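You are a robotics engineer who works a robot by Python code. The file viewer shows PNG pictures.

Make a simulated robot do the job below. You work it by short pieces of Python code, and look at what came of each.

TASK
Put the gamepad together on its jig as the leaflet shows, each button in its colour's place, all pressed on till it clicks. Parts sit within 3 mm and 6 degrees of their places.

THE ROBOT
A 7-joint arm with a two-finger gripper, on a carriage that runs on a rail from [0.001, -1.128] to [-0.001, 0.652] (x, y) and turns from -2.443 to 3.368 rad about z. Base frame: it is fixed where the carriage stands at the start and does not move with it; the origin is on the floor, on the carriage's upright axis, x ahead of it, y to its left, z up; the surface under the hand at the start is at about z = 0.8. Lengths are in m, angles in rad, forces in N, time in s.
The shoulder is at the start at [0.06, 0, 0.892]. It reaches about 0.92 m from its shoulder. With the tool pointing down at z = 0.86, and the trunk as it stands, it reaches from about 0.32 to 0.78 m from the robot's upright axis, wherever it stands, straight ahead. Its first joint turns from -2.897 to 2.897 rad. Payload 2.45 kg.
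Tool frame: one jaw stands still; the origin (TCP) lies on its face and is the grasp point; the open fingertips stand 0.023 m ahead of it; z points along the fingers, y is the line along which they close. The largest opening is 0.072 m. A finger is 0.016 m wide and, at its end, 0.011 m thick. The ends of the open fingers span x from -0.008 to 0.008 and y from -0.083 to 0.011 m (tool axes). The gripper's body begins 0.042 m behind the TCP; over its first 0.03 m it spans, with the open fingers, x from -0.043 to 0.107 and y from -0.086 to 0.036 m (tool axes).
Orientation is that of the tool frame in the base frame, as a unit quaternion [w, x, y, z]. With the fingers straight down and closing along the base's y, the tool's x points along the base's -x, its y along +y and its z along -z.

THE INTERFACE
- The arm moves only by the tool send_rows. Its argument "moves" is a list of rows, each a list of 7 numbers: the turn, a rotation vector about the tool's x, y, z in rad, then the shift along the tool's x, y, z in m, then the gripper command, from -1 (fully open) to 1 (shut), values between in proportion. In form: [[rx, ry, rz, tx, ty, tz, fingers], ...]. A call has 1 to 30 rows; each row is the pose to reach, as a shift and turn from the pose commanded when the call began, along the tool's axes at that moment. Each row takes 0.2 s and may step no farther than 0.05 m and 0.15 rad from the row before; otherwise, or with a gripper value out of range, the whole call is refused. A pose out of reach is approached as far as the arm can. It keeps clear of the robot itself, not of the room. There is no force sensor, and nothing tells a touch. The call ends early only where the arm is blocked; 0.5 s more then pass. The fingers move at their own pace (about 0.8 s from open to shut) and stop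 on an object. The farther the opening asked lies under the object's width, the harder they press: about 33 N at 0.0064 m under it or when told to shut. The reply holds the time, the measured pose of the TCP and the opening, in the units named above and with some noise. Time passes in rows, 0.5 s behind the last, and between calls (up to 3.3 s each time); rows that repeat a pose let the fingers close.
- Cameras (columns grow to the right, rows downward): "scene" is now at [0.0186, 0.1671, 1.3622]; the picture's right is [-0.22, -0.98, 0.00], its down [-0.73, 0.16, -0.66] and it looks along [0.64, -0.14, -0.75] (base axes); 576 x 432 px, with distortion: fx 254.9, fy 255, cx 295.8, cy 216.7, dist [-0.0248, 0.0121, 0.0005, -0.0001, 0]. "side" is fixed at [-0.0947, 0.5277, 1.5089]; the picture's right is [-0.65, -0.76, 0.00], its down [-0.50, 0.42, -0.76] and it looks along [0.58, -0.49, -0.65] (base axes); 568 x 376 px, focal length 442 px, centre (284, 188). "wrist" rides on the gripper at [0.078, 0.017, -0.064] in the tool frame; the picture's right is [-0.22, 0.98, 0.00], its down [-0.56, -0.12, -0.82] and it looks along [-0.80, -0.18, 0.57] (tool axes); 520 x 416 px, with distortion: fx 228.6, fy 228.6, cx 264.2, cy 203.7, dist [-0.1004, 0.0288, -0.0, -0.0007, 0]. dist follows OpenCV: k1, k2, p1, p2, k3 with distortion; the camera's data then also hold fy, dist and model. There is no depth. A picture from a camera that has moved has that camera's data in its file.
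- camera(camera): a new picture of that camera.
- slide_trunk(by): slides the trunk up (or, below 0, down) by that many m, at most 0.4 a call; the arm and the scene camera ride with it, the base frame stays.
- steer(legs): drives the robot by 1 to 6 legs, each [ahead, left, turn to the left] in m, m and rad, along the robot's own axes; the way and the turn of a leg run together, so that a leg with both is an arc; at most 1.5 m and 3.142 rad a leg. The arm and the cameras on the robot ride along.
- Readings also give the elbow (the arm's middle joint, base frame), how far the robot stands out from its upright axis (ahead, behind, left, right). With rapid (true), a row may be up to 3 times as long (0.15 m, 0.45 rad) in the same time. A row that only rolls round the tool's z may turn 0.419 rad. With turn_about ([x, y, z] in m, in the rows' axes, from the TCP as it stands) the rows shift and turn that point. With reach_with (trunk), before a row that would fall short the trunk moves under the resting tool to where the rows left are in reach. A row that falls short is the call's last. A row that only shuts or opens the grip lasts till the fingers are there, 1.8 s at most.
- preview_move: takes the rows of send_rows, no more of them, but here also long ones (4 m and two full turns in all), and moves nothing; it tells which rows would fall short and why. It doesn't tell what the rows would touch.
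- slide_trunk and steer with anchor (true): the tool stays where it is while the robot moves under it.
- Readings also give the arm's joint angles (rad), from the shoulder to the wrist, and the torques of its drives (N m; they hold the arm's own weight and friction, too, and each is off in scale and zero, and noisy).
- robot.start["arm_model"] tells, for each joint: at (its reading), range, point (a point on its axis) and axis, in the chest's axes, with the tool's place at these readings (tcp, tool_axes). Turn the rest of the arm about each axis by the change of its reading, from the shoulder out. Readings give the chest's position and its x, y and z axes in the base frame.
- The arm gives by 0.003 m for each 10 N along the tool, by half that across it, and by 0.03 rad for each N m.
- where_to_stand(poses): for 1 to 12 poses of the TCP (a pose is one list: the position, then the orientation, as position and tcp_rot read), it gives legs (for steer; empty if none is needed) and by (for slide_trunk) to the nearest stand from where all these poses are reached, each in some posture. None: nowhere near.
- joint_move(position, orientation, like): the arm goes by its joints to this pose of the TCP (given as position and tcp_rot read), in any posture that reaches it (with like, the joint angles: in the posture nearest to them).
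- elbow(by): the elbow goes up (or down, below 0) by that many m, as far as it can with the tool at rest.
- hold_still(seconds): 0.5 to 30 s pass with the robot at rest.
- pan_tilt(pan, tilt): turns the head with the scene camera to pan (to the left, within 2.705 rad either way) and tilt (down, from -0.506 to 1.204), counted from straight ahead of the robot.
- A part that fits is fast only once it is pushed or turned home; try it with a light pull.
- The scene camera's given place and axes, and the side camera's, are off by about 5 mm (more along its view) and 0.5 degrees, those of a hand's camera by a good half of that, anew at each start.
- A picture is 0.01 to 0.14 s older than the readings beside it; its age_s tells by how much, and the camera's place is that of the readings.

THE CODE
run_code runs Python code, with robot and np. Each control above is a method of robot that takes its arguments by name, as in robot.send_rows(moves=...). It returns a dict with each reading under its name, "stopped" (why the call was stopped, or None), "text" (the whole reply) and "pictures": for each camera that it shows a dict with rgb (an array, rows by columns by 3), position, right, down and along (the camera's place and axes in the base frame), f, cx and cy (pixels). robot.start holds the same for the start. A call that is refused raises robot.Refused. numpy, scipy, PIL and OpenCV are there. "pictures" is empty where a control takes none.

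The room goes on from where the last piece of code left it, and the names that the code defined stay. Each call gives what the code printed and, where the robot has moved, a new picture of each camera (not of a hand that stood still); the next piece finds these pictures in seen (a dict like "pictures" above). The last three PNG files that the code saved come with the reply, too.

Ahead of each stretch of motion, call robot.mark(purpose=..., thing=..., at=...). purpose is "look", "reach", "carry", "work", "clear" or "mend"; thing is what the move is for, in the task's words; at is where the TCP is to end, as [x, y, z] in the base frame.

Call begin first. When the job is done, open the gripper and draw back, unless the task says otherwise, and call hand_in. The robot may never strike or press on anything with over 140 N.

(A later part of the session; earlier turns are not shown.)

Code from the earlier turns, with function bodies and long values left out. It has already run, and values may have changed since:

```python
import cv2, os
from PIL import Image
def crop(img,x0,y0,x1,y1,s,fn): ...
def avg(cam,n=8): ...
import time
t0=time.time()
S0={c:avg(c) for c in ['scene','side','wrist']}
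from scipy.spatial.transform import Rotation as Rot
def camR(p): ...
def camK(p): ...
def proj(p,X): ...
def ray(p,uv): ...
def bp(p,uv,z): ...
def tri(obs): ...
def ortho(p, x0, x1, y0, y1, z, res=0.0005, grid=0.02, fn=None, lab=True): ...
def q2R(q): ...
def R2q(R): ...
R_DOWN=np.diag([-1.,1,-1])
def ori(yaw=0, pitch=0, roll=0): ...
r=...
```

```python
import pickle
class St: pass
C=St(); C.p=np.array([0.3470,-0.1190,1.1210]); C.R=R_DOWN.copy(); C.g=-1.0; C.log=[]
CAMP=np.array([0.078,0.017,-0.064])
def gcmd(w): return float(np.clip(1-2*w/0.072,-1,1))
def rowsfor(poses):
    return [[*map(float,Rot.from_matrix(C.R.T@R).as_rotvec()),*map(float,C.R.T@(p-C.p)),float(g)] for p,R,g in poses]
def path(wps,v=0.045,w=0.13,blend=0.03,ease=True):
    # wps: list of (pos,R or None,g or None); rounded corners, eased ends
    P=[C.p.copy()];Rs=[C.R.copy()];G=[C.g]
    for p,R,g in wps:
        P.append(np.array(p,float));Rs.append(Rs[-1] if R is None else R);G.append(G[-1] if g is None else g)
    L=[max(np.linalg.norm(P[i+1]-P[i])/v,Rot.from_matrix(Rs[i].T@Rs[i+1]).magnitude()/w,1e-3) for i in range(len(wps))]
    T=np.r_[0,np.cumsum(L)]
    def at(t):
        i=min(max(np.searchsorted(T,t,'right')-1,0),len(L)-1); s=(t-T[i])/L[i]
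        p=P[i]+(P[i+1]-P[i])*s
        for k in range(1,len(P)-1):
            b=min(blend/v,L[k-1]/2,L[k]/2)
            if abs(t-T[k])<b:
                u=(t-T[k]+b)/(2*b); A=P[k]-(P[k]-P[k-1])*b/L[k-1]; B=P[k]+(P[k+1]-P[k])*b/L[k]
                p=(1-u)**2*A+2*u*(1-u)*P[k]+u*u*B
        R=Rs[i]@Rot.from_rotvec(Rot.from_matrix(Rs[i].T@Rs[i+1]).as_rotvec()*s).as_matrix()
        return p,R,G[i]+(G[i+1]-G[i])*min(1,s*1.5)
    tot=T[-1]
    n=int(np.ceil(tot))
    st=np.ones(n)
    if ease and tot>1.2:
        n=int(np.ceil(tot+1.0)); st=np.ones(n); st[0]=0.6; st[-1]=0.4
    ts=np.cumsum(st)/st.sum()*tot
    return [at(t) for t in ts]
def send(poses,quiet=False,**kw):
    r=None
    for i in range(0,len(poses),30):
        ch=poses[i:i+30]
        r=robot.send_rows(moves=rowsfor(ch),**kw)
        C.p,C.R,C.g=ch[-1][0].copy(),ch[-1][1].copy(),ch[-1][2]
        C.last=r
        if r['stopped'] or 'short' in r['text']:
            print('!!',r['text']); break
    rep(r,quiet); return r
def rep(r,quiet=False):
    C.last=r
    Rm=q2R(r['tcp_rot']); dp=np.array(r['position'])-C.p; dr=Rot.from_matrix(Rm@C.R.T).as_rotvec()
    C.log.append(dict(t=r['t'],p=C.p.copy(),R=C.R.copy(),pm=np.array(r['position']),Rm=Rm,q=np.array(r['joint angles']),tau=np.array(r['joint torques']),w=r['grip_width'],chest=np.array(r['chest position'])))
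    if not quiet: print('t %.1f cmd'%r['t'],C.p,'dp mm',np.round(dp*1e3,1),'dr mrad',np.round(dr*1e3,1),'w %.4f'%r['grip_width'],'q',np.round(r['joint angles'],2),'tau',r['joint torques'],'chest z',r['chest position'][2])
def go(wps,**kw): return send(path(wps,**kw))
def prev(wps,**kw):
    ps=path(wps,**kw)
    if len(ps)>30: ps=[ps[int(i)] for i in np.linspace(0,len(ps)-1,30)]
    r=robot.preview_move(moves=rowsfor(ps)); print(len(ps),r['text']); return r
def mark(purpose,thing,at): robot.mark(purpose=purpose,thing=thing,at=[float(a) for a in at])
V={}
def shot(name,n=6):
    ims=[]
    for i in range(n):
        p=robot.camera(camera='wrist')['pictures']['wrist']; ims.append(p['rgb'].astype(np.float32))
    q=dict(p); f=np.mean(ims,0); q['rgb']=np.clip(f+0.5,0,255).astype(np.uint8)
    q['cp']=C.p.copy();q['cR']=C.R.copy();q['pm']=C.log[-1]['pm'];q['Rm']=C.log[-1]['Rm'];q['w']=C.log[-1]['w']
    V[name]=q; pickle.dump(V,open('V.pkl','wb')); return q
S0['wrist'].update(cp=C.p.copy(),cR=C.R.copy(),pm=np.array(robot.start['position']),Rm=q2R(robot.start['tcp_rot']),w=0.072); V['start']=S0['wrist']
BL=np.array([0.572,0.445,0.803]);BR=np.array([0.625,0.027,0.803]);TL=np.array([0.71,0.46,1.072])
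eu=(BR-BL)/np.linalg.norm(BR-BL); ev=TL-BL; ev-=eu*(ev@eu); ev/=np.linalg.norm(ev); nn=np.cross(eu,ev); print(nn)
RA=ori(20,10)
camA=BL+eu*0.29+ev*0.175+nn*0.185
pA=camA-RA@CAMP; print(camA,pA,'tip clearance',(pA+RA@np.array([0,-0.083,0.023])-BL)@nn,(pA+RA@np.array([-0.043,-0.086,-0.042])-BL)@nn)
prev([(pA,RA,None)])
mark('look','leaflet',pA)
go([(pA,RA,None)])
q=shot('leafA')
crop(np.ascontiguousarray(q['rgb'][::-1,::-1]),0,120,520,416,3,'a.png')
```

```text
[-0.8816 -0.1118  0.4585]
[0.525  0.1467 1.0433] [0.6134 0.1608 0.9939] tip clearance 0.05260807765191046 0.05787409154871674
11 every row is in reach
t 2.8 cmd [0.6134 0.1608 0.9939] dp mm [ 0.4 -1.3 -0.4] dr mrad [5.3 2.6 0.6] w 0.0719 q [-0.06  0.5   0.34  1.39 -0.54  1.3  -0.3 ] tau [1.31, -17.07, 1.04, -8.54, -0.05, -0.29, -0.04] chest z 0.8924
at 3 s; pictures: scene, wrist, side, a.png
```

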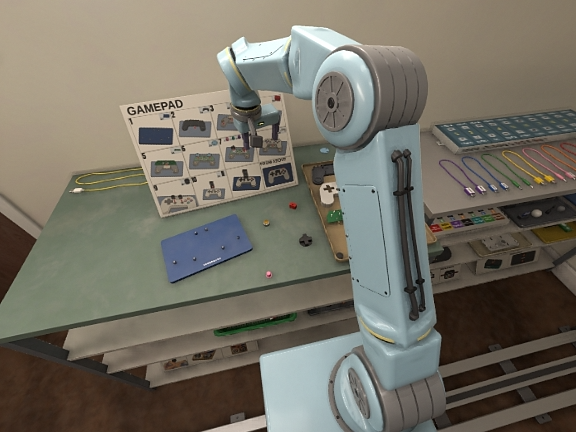

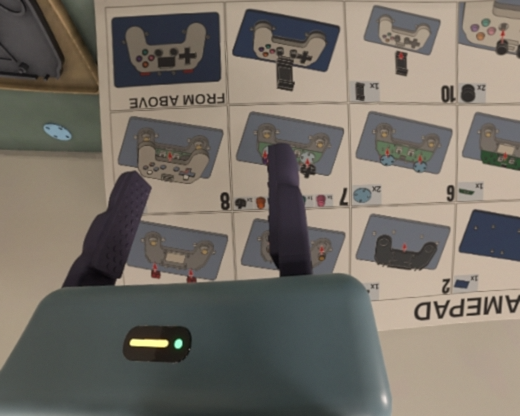

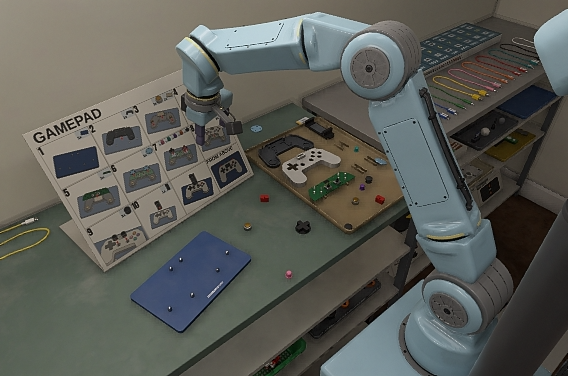

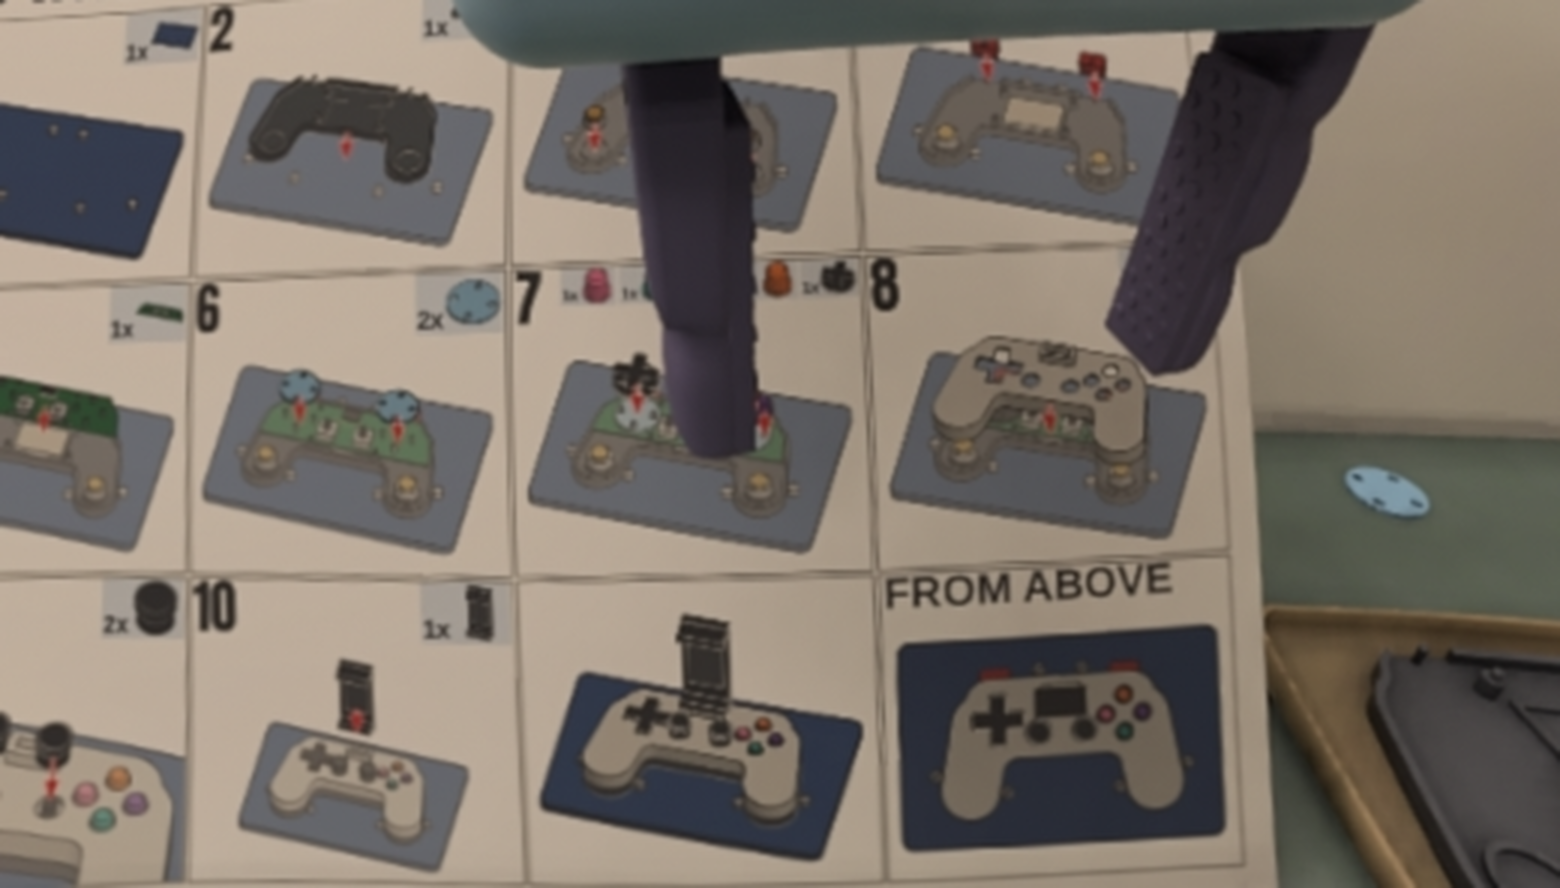

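```python
def sharp(img,sig=0.85,k=0.02):
    f=img.astype(np.float32); pad=16; f=cv2.copyMakeBorder(f,pad,pad,pad,pad,cv2.BORDER_REFLECT)
    h,w=f.shape[:2]; fy=np.fft.fftfreq(h)[:,None]; fx=np.fft.fftfreq(w)[None]
    H=np.exp(-2*np.pi**2*sig**2*(fx**2+fy**2)); Wn=H/(H*H+k)*(1+k)
    o=np.real(np.fft.ifft2(np.fft.fft2(f,axes=(0,1))*Wn[...,None],axes=(0,1)))
    return np.clip(o[pad:-pad,pad:-pad],0,255).astype(np.uint8)
def gam(img,g): return (255*(img/255.)**g).astype(np.uint8)
def show(q,x0,y0,x1,y1,s,fn,g=1.0,flip=False,sh=True,tick=20,pts=None):
    im=q['rgb'] if isinstance(q,dict) else q
    if sh: im=sharp(im)
    im=gam(im,g)
    c=cv2.resize(im[y0:y1,x0:x1],None,fx=s,fy=s,interpolation=cv2.INTER_CUBIC)
    if pts is not None:
        for u,v in np.reshape(pts,(-1,2)):
            cv2.circle(c,(int(round(((u-x0+.5)*s-.5)*16)),int(round(((v-y0+.5)*s-.5)*16))),20,(0,255,0),-1,cv2.LINE_AA,4)
    if flip: c=np.ascontiguousarray(c[::-1,::-1])
    elif tick:
        for u in range(-(-x0//tick)*tick,x1,tick):
            j=int((u-x0+.5)*s); cv2.line(c,(j,0),(j,6),(255,255,0),1); cv2.putText(c,str(u),(j-12,18),0,0.4,(255,255,0),1)
        for v in range(-(-y0//tick)*tick,y1,tick):
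            i=int((v-y0+.5)*s); cv2.line(c,(0,i),(6,i),(255,255,0),1); cv2.putText(c,str(v),(8,i+4),0,0.4,(255,255,0),1)
    if fn: Image.fromarray(c).save(fn)
    return c
q=shot('leafA',16)
show(q,100,0,350,110,6,'a.png',0.7,True)
show(q,105,205,235,290,8,'b.png',0.8,True)
show(q,340,0,470,285,4,'c.png',0.7,True)
```

```text
at 3 s; pictures: a.png, b.png, c.png
```

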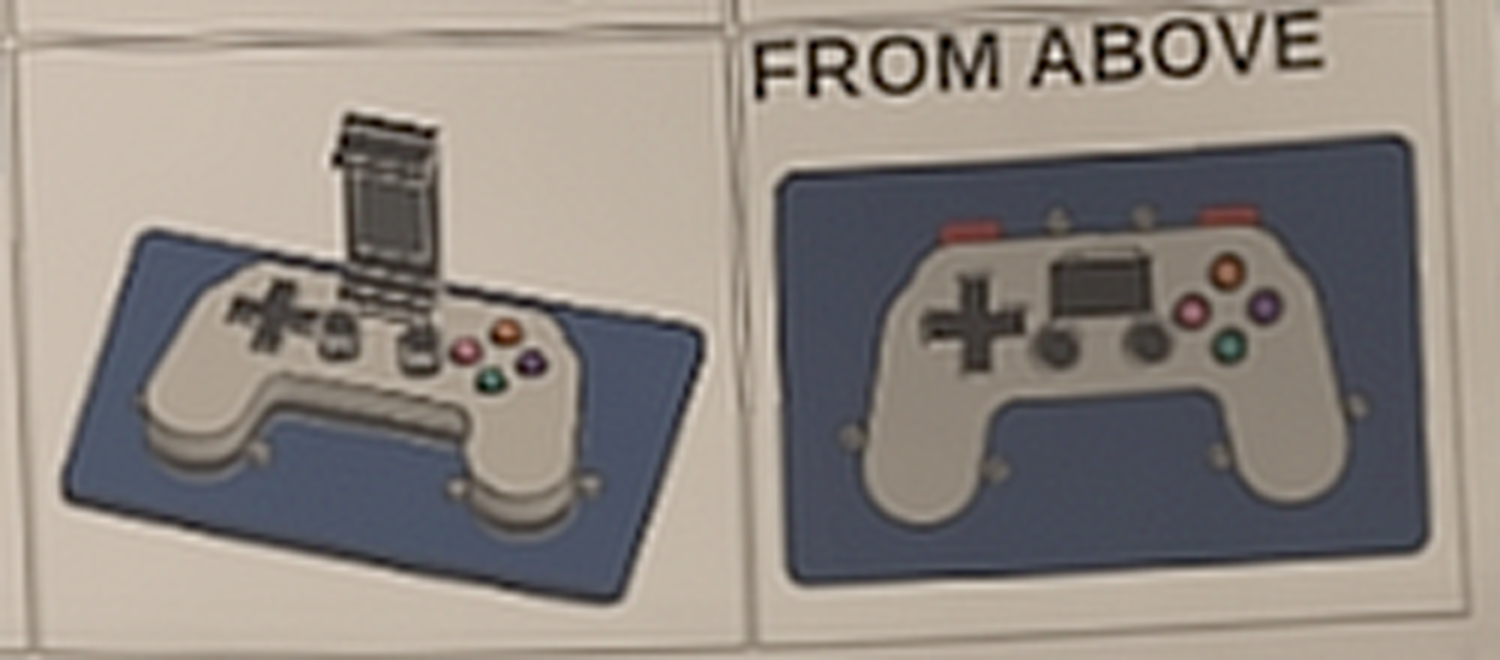

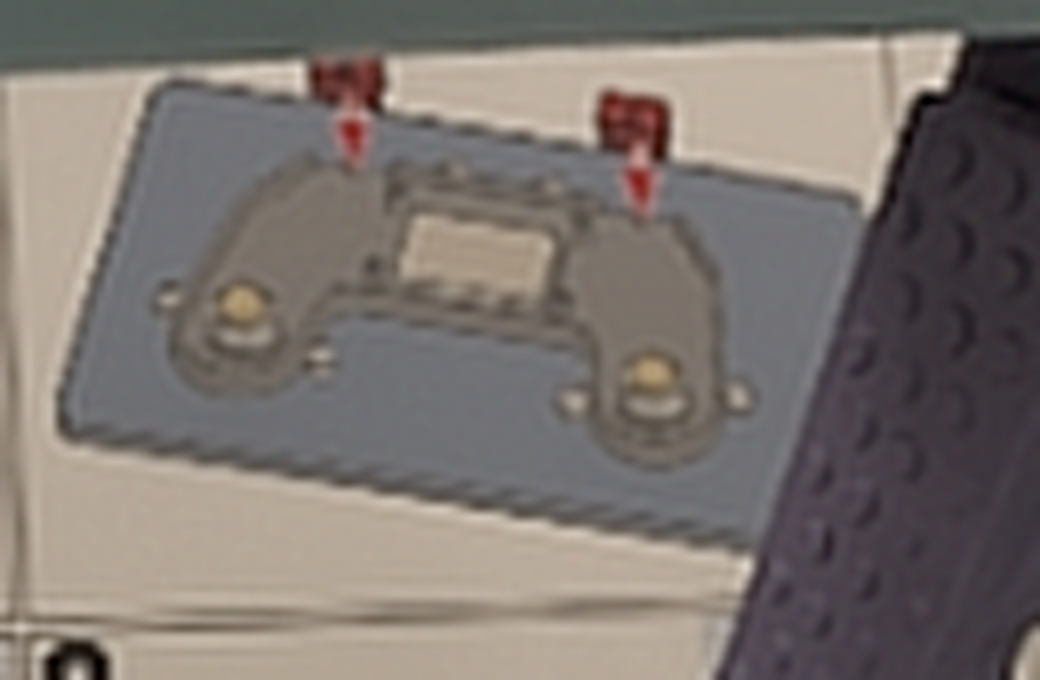

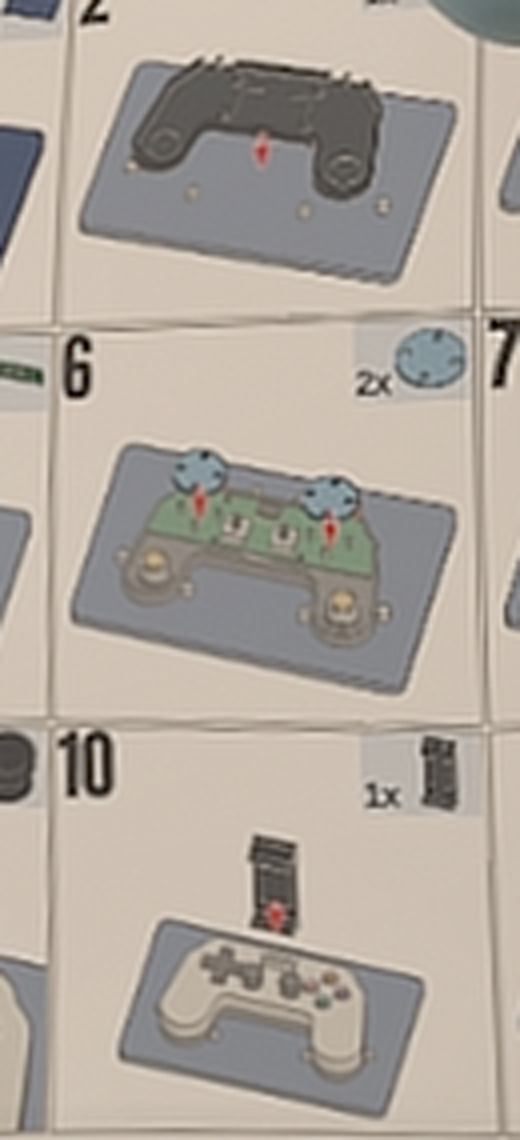

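```python
camB=BL+eu*0.235+ev*0.225+nn*0.17
pB=camB-RA@CAMP; print(pB,'tip clearance',(pB+RA@np.array([0,-0.083,0.023])-BL)@nn,(pB+RA@np.array([-0.043,-0.086,-0.042])-BL)@nn)
mark('look','leaflet',pB)
go([(pB,RA,None)])
q=shot('leafB',16)
show(q,40,30,290,250,6,'a.png',0.8,True)
show(q,270,30,520,260,5,'b.png',0.8,True)
```

```text
[0.6425 0.2199 1.0314] tip clearance 0.03760807765191039 0.04287409154871668
t 3.9 cmd [0.6425 0.2199 1.0314] dp mm [-0.7 -1.  -1.4] dr mrad [3.4 2.3 0.4] w 0.0719 q [-0.21  0.63  0.31  1.05 -0.66  1.57 -0.34] tau [1.01, -19.43, 1.02, -8.72, -0.08, -0.27, -0.06] chest z 0.8924
at 4 s; pictures: scene, wrist, side, a.png, b.png
```

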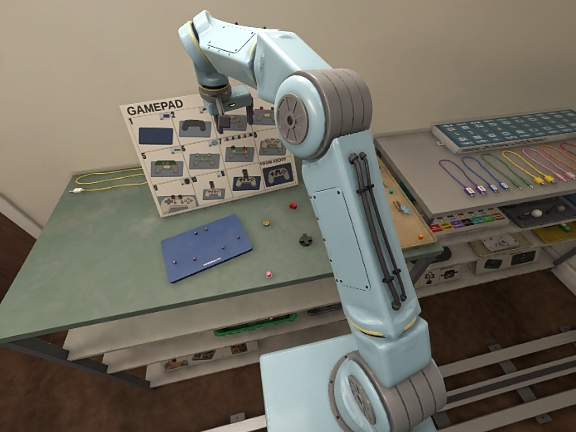

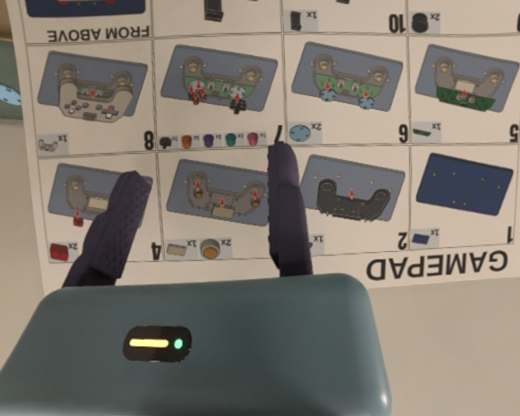

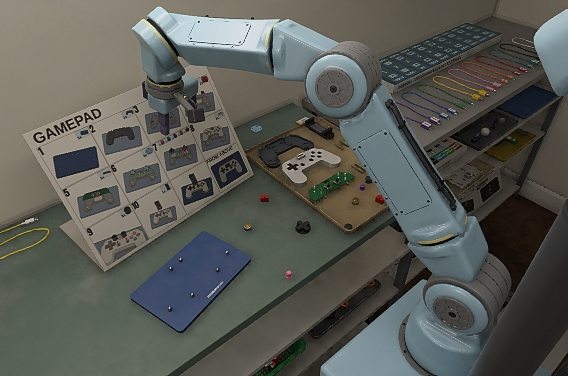

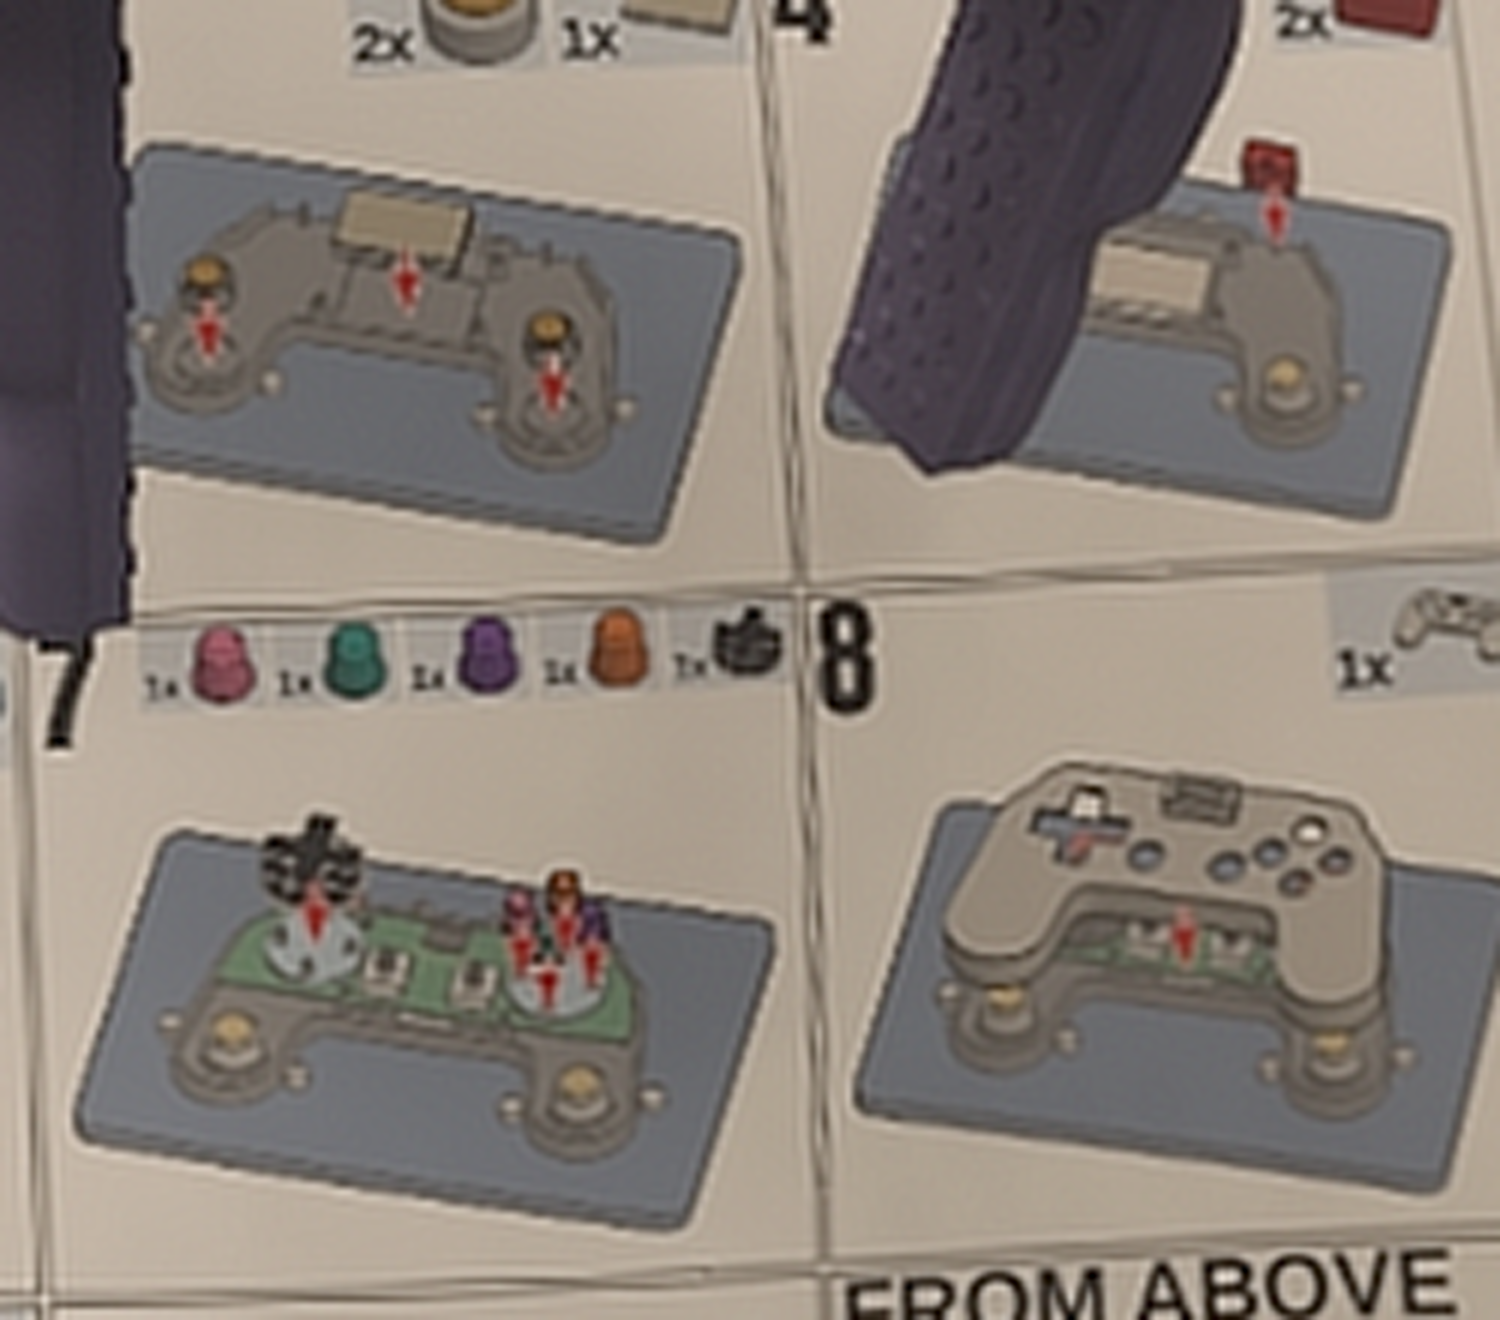

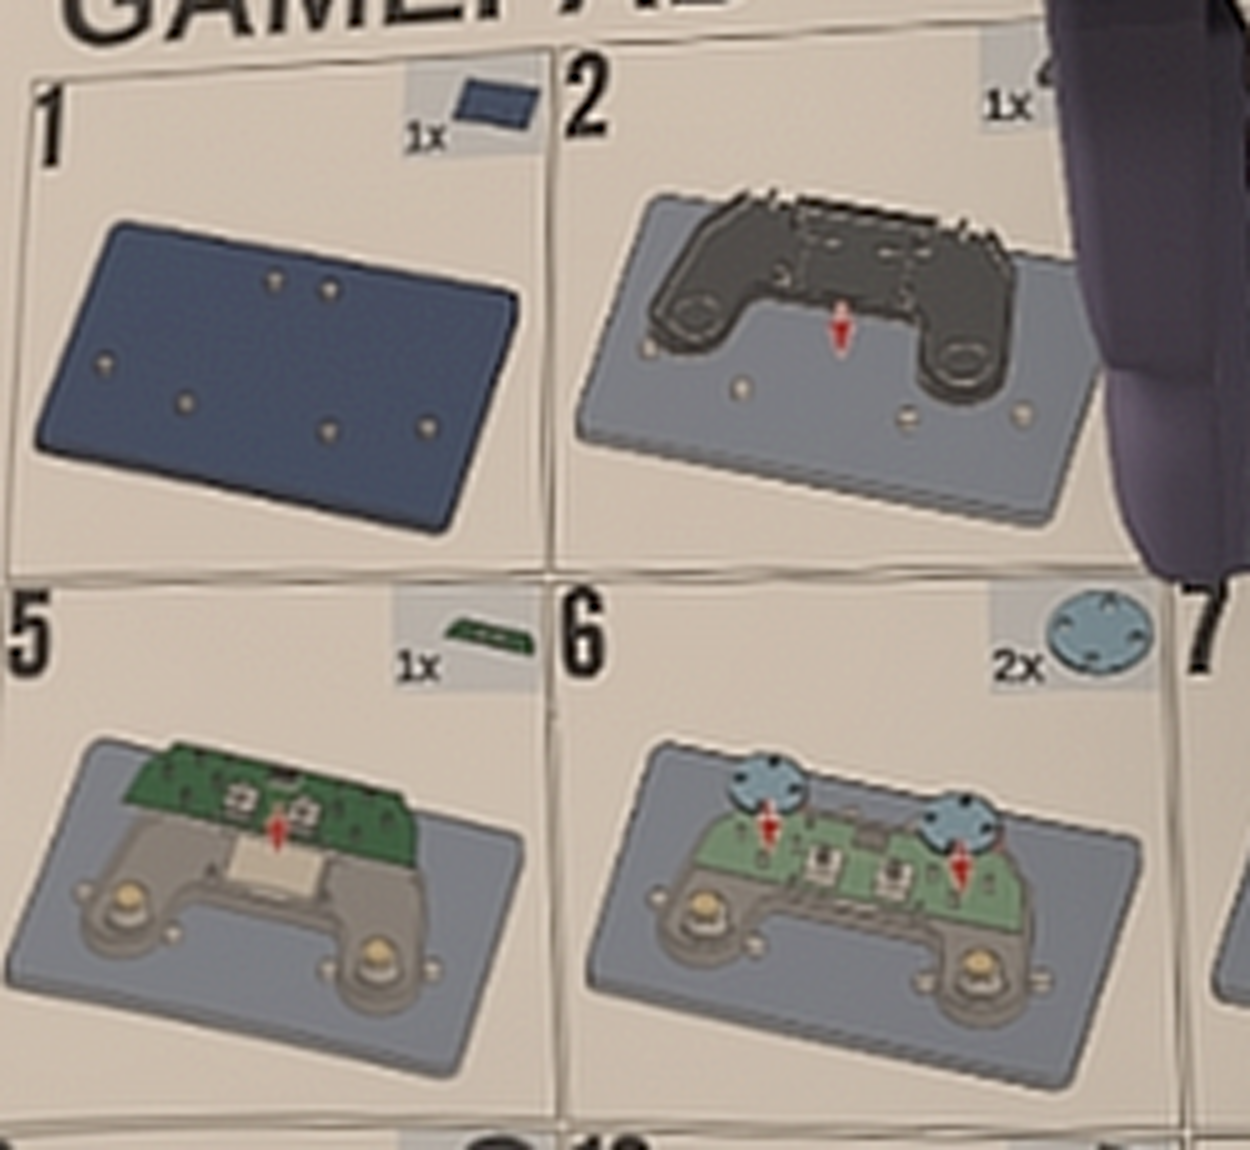

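```python
a=show(q,160,232,240,268,10,None,0.8,True); b=show(q,40,232,90,268,10,None,0.8,True)
c=show(q,280,112,320,148,10,None,0.8,True)
d=show(V['leafA'],130,250,210,286,10,None,0.8,True); e=show(q,60,200,110,236,10,None,0.8,True); f=show(V['leafA'],345,72,385,108,10,None,0.6,True)
Image.fromarray(np.vstack([np.hstack([a,b,c]),np.hstack([d,e,f])])).save('a.png')
```

```text
at 4 s; pictures: a.png
```

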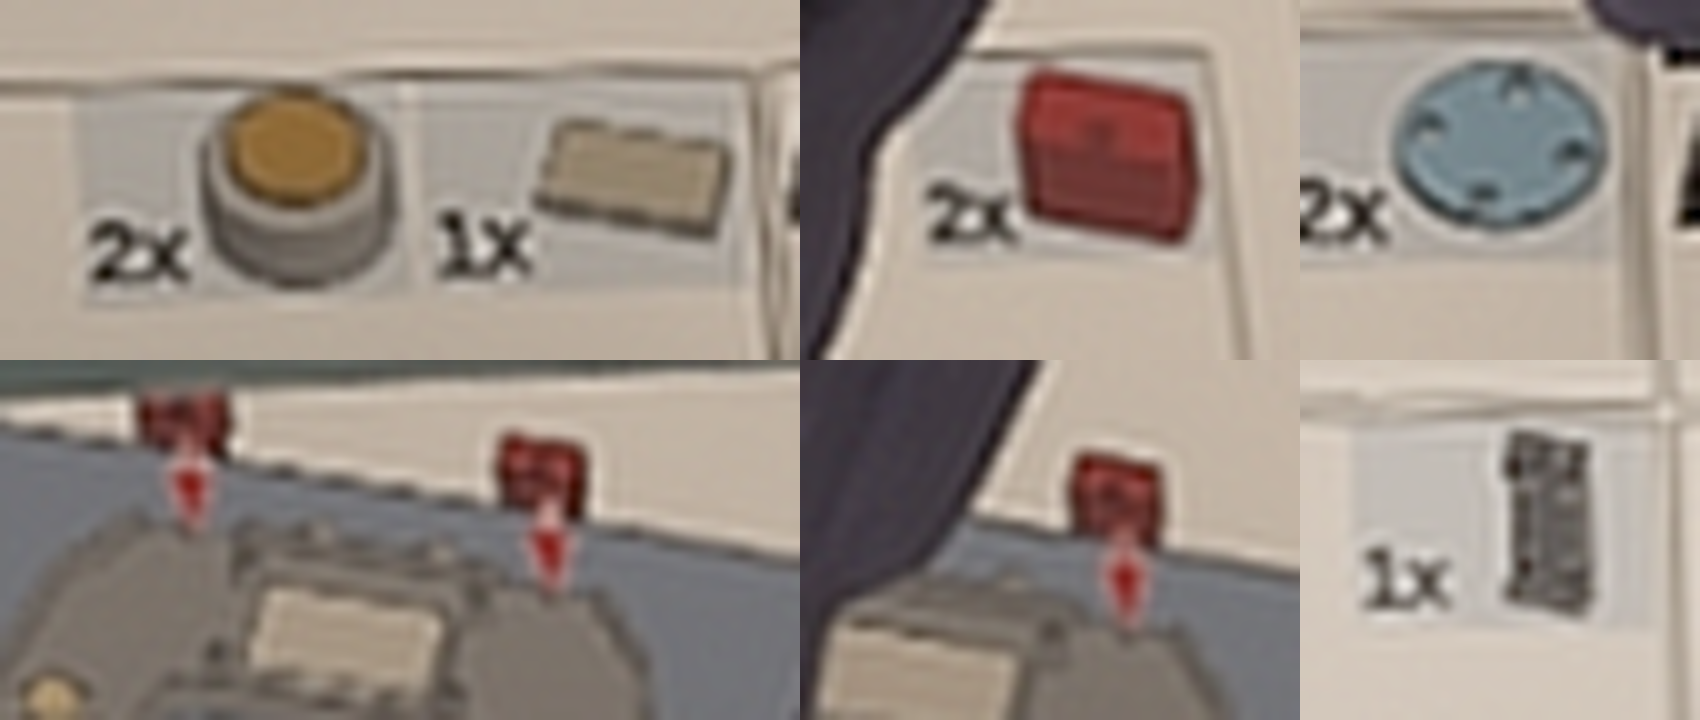

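```python
W0=V['start']
# nominal hand-eye from the readings
def he_from(q): 
    return q['Rm'].T@(q['position']-q['pm']), camR(q)@q['Rm']
for k in V: 
    t,Rc=he_from(V[k]); print(k,t,Rc.ravel())
HE_t0=np.mean([he_from(V[k])[0] for k in V],0); HE_R0=Rot.from_matrix(np.array([he_from(V[k])[1] for k in V])).mean().as_matrix()
HE=St(); HE.t=HE_t0.copy(); HE.R=HE_R0.copy()
def cam_at(p,R,rgb=None):
    Rc=HE.R@R.T
    return dict(position=p+R@HE.t,right=Rc[0],down=Rc[1],along=Rc[2],f=W0['f'],fy=W0['fy'],cx=W0['cx'],cy=W0['cy'],dist=W0['dist'],rgb=rgb)
MASK=np.zeros((416,520),np.uint8)
for poly in ([(267,145),(290,142),(300,175),(313,275),(278,280),(268,250)],[(122,172),(137,170),(152,183),(120,282),(60,290),(85,232)],[(0,370),(45,293),(350,272),(368,295),(393,416),(0,416)]):
    cv2.fillPoly(MASK,[np.array(poly)],1)
def simview(p,R,fn=None,z=0.805,src=None):
    src=src or S0['scene']; c=cam_at(p,R)
    uu,vv=np.meshgrid(np.arange(520.),np.arange(416.)); d=ray(c,np.c_[uu.ravel(),vv.ravel()])
    t=(z-c['position'][2])/np.minimum(d[:,2],-1e-3); X=c['position']+d*t[:,None]
    uv=proj(src,X).astype(np.float32).reshape(416,520,2); im=cv2.remap(src['rgb'],uv[...,0],uv[...,1],cv2.INTER_LINEAR)
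    im[MASK>0]//=4
    if fn: Image.fromarray(im).save(fn)
    return im
RJ=ori(105,-15); pJ=np.array([0.425,0.25,0.905])
RT=ori(90,-15); pT=np.array([0.63,-0.17,0.91])
Image.fromarray(np.hstack([simview(pJ,RJ),simview(pT,RT)])).save('a.png')
prev([([0.52,0.24,0.99],ori(55,0),None),(pJ,RJ,None),([0.5,0.05,0.93],ori(98,-15),None),(pT,RT,None)])
```

```text
start [ 0.079   0.0164 -0.0651] [-0.2181  0.9759  0.0008 -0.5574 -0.1239 -0.8209 -0.801  -0.1796  0.571 ]
leafA [ 0.079   0.017  -0.0646] [-0.2181  0.9759  0.0044 -0.5605 -0.1216 -0.8192 -0.7988 -0.1811  0.5735]
leafB [ 0.0788  0.0176 -0.0657] [-0.218   0.976   0.001  -0.5609 -0.1245 -0.8185 -0.7988 -0.1789  0.5745]
24 every row is in reach
at 4 s; pictures: scene, wrist, side, a.png
```

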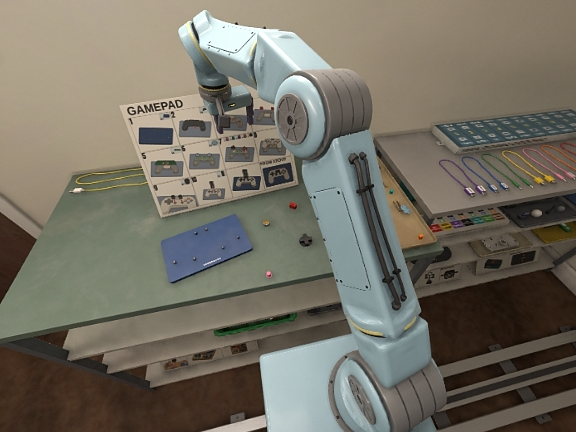

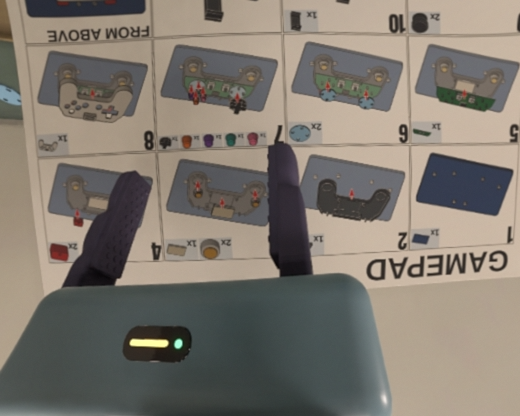

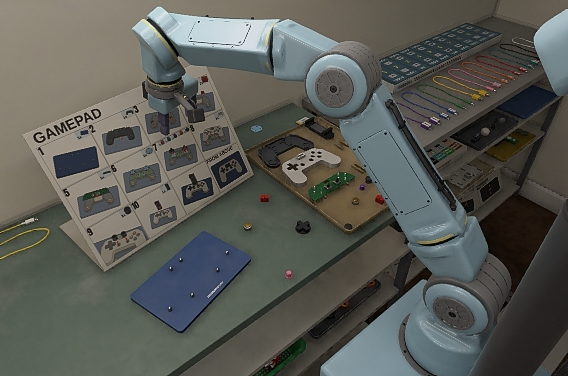

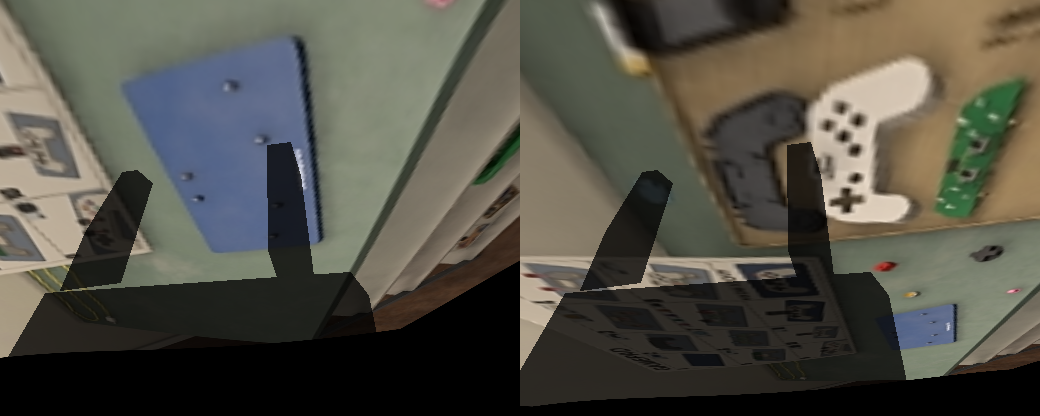

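```python
RJ=ori(105,-15); pJ=np.array([0.398,0.275,0.895])
mark('look','jig',pJ)
go([([0.52,0.245,0.985],ori(60,0),None),(pJ,RJ,None)],blend=0.08)
q=shot('jigA',8)
show(q,90,0,350,280,4,'a.png',0.8)
```

```text
t 6.8 cmd [0.398 0.275 0.895] dp mm [-0.8 -0.8  1.1] dr mrad [1.2 1.2 7. ] w 0.0719 q [-0.31  0.44  0.61  1.91 -0.88  1.29 -1.01] tau [0.83, -14.06, 1.86, -7.43, -0.2, 0.15, -0.04] chest z 0.8923
at 7 s; pictures: scene, wrist, side, a.png
```

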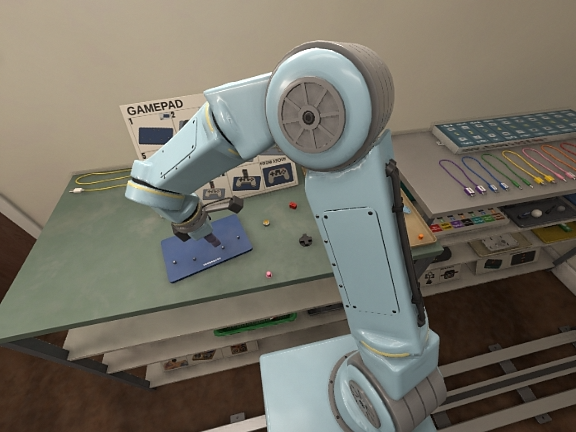

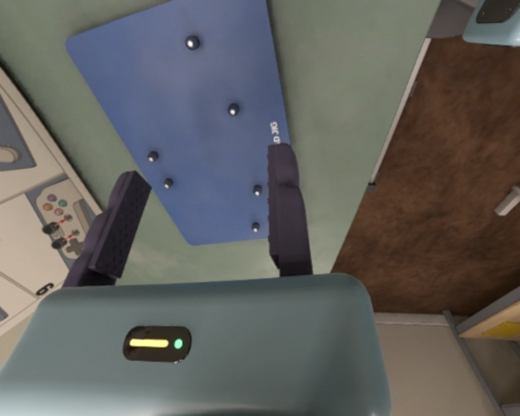

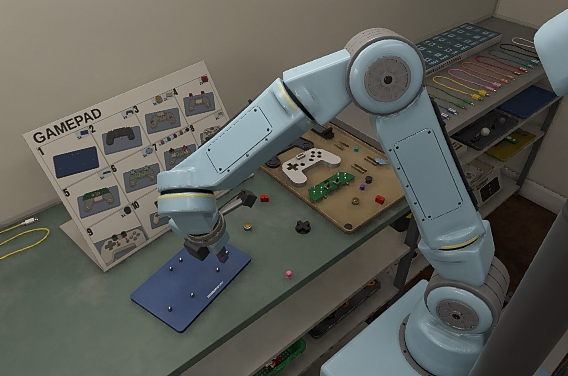

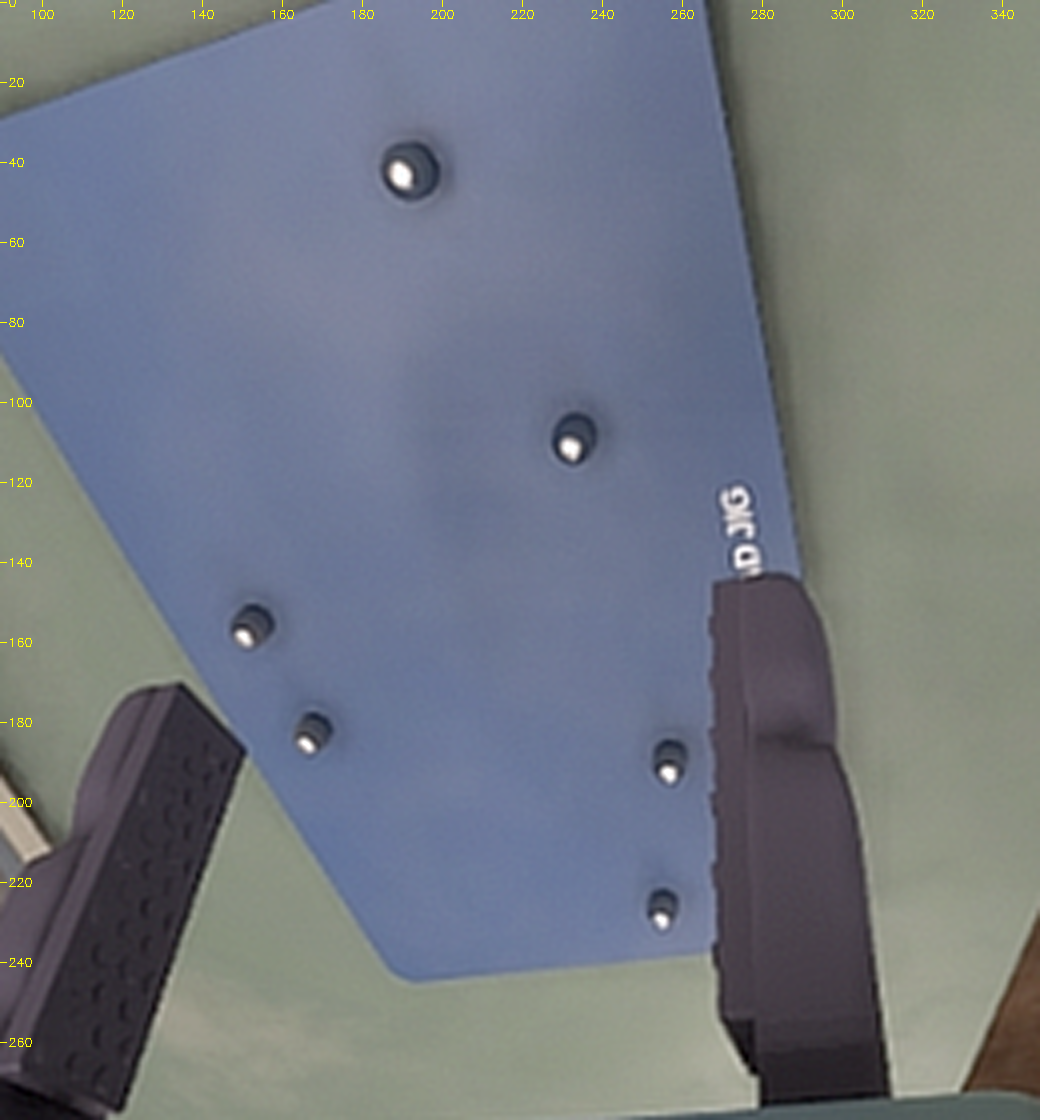

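```python
def tcam(rgb=None): return cam_at(np.zeros(3),np.eye(3),rgb)
FT=np.array([[0.008,0,0.023],[-0.008,0,0.023],[0.008,0.011,0.023],[0.008,-0.072,0.023],[-0.008,-0.072,0.023],[0.008,-0.083,0.023],[0.008,0,0],[0.008,-0.072,0],[-0.008,-0.072,0],[0.008,0,-0.02],[0.008,-0.072,-0.02],[-0.008,-0.072,-0.02]])
uv=proj(tcam(),FT); print(uv)
a=show(q,255,130,320,290,7,None,0.6,pts=uv,tick=10); b=show(q,55,160,165,320,7,None,0.6,pts=uv,tick=10)
Image.fromarray(np.hstack([b,a])).save('a.png')
```

```text
[[262.2606 141.0001]
 [268.9216 163.8478]
 [284.6733 137.1382]
 [136.2791 164.9187]
 [152.996  182.9446]
 [120.3284 168.1802]
 [261.8849 176.3677]
 [121.4851 198.2009]
 [141.5017 214.934 ]
 [261.4651 216.4136]
 [106.2446 233.9139]
 [129.9364 248.4263]]
at 7 s; pictures: a.png
```

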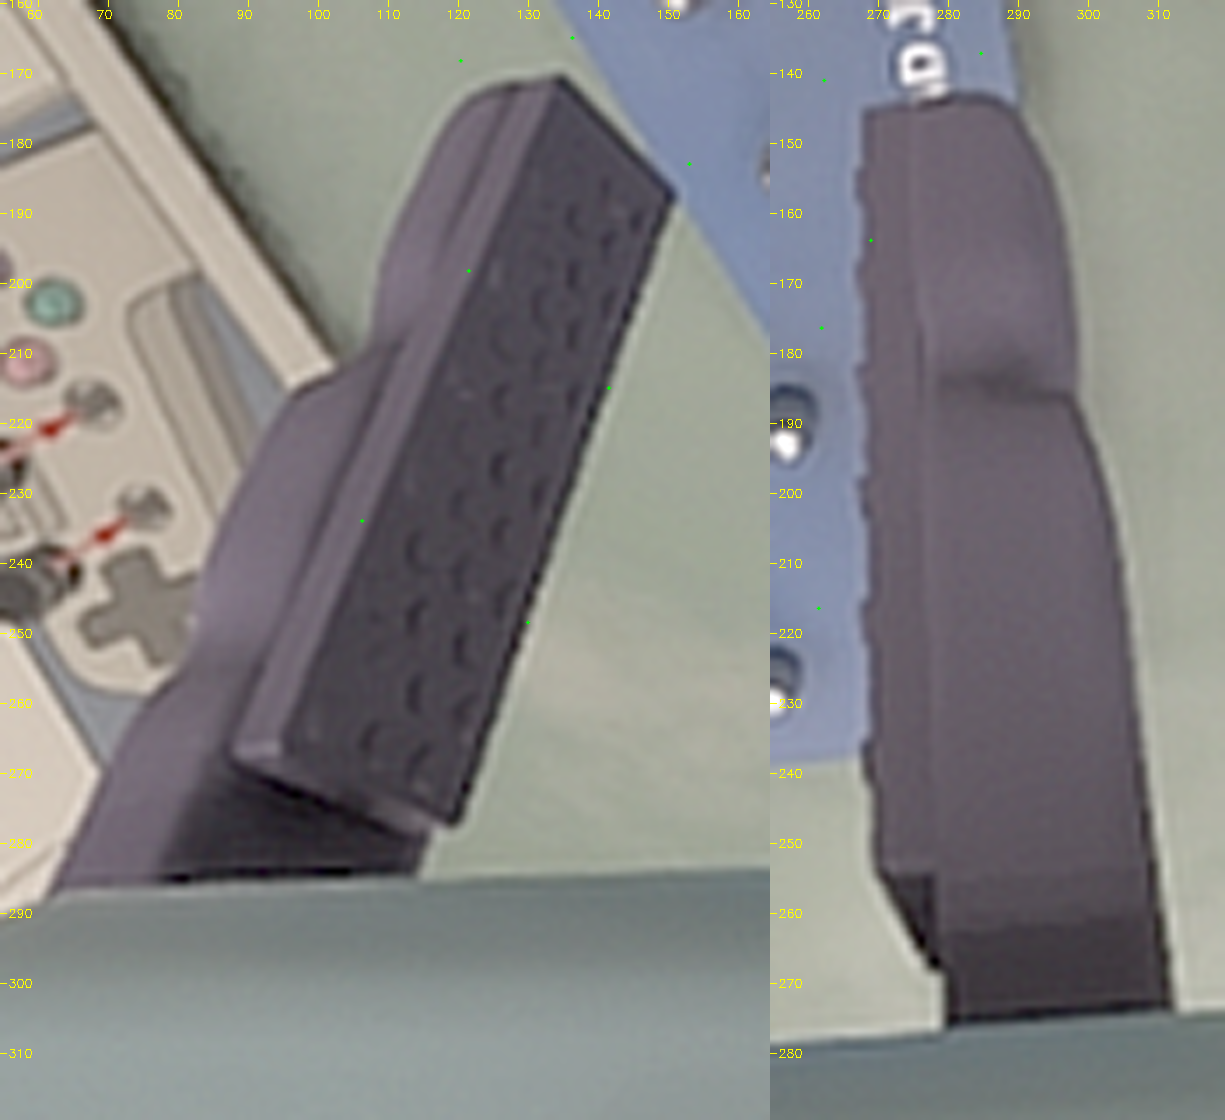

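```python
RT=ori(90,-12); pT=np.array([0.640,-0.150,0.885])
mark('reach','bottom shell',[0.66,-0.107,0.83])
go([([0.50,-0.05,0.92],ori(95,-14),None),(pT,RT,None)],blend=0.1)
q=shot('trayA',8)
show(q,60,0,400,280,4,'a.png',0.6)
```

```text
t 9.9 cmd [ 0.64  -0.15   0.885] dp mm [-0.2  1.8  1.2] dr mrad [-0.3 -2.8  0.3] w 0.0719 q [ 0.38  0.7   0.32  1.38 -0.83  1.3  -1.85] tau [0.48, -19.71, 1.16, -8.21, -0.2, -0.22, 0.01] chest z 0.8926
at 10 s; pictures: scene, wrist, side, a.png
```

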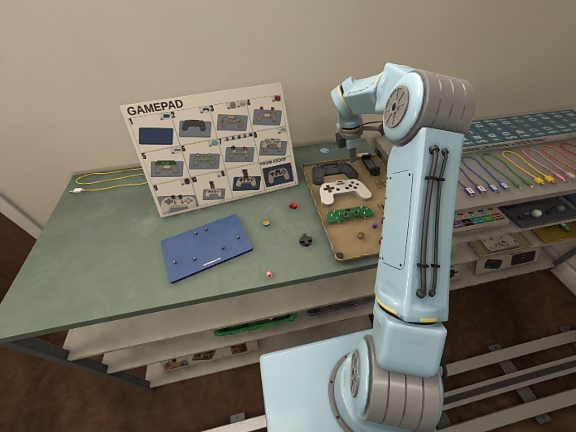

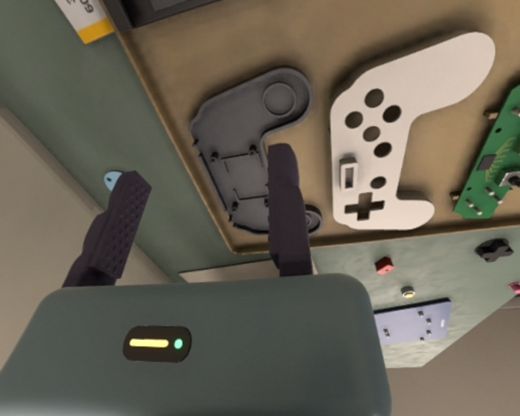

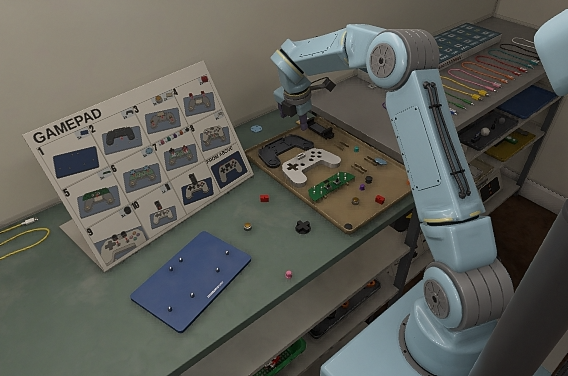

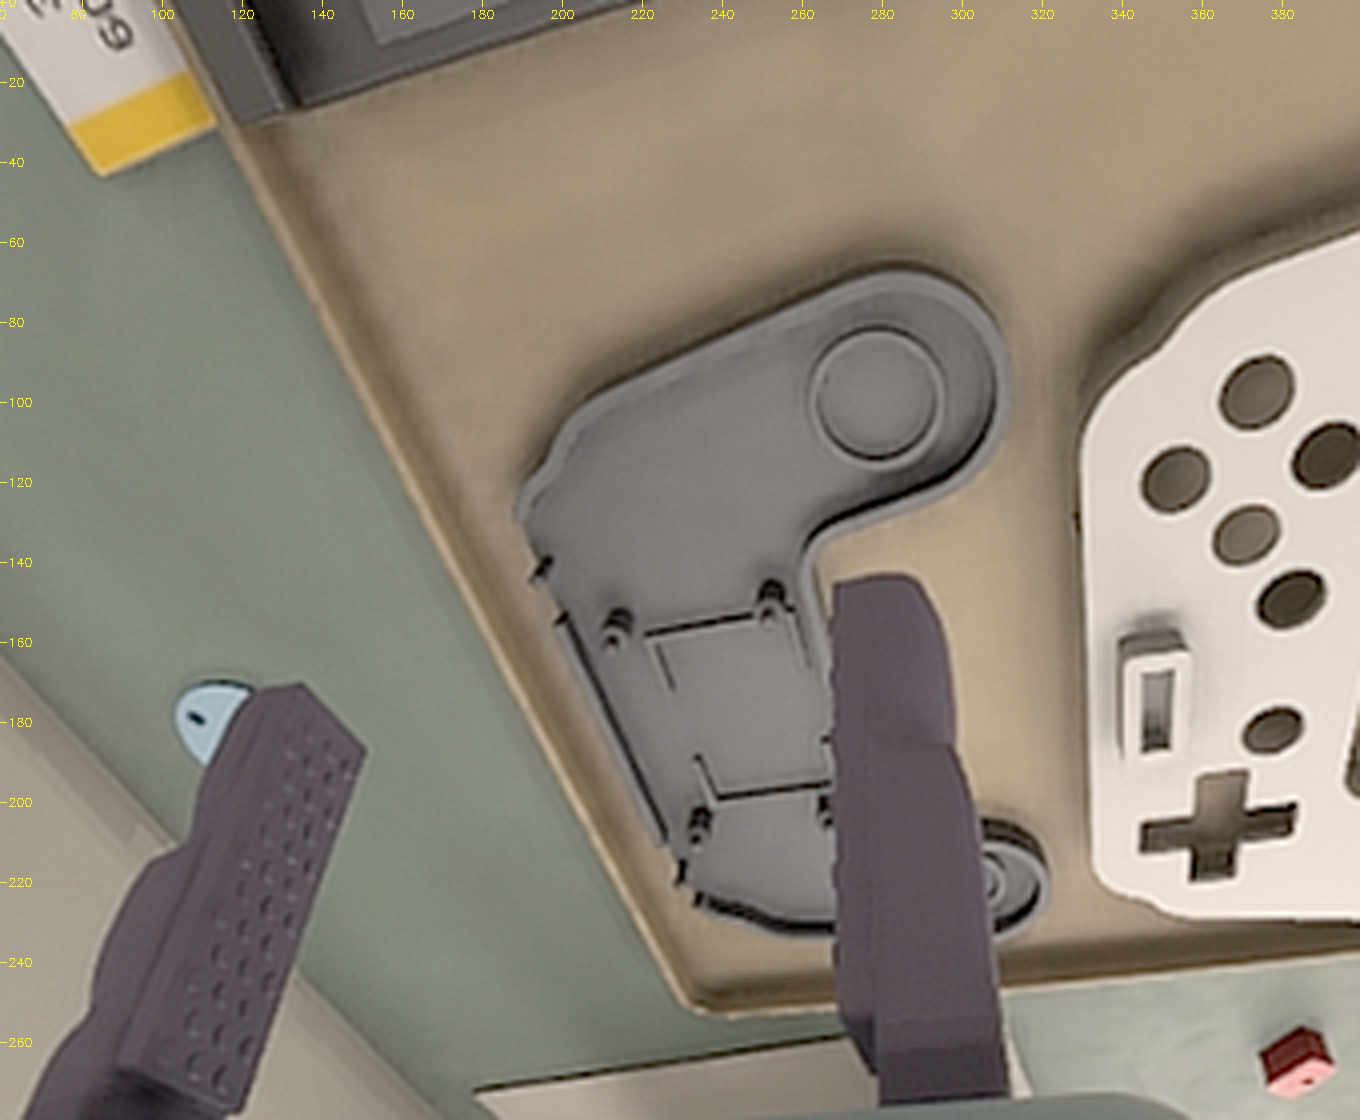

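```python
r=C.last; print(r['pictures'].keys())
if 'wrist' in r['pictures']:
    p=r['pictures']['wrist']; Rm=q2R(r['tcp_rot']); print(Rm.T@(p['position']-np.array(r['position'])),(camR(p)@Rm).ravel(),p['position'],V['trayA']['position'],seen['wrist']['position'])
a=show(V['start'],255,105,345,180,8,None,0.8,tick=10); b=show(V['start'],370,0,460,120,5,None,0.8,tick=10)
Image.fromarray(np.hstack([a,b])).save('a.png')
a=show(V['trayA'],325,75,425,235,6,None,1,tick=10); b=show(V['trayA'],370,220,520,380,6,None,1,tick=10)
Image.fromarray(np.hstack([a,b])).save('b.png')
a=show(V['trayA'],440,80,520,225,7,None,0.8,tick=10); b=show(V['start'],250,62,350,107,8,None,0.8,tick=10)
c=show(V['leafA'],0,0,100,82,8,None,0.6,tick=10)
bb=np.vstack([b,c])[:a.shape[0]]
Image.fromarray(np.hstack([a,bb])).save('c.png')
```

```text
dict_keys([])
at 10 s; pictures: a.png, b.png, c.png
```

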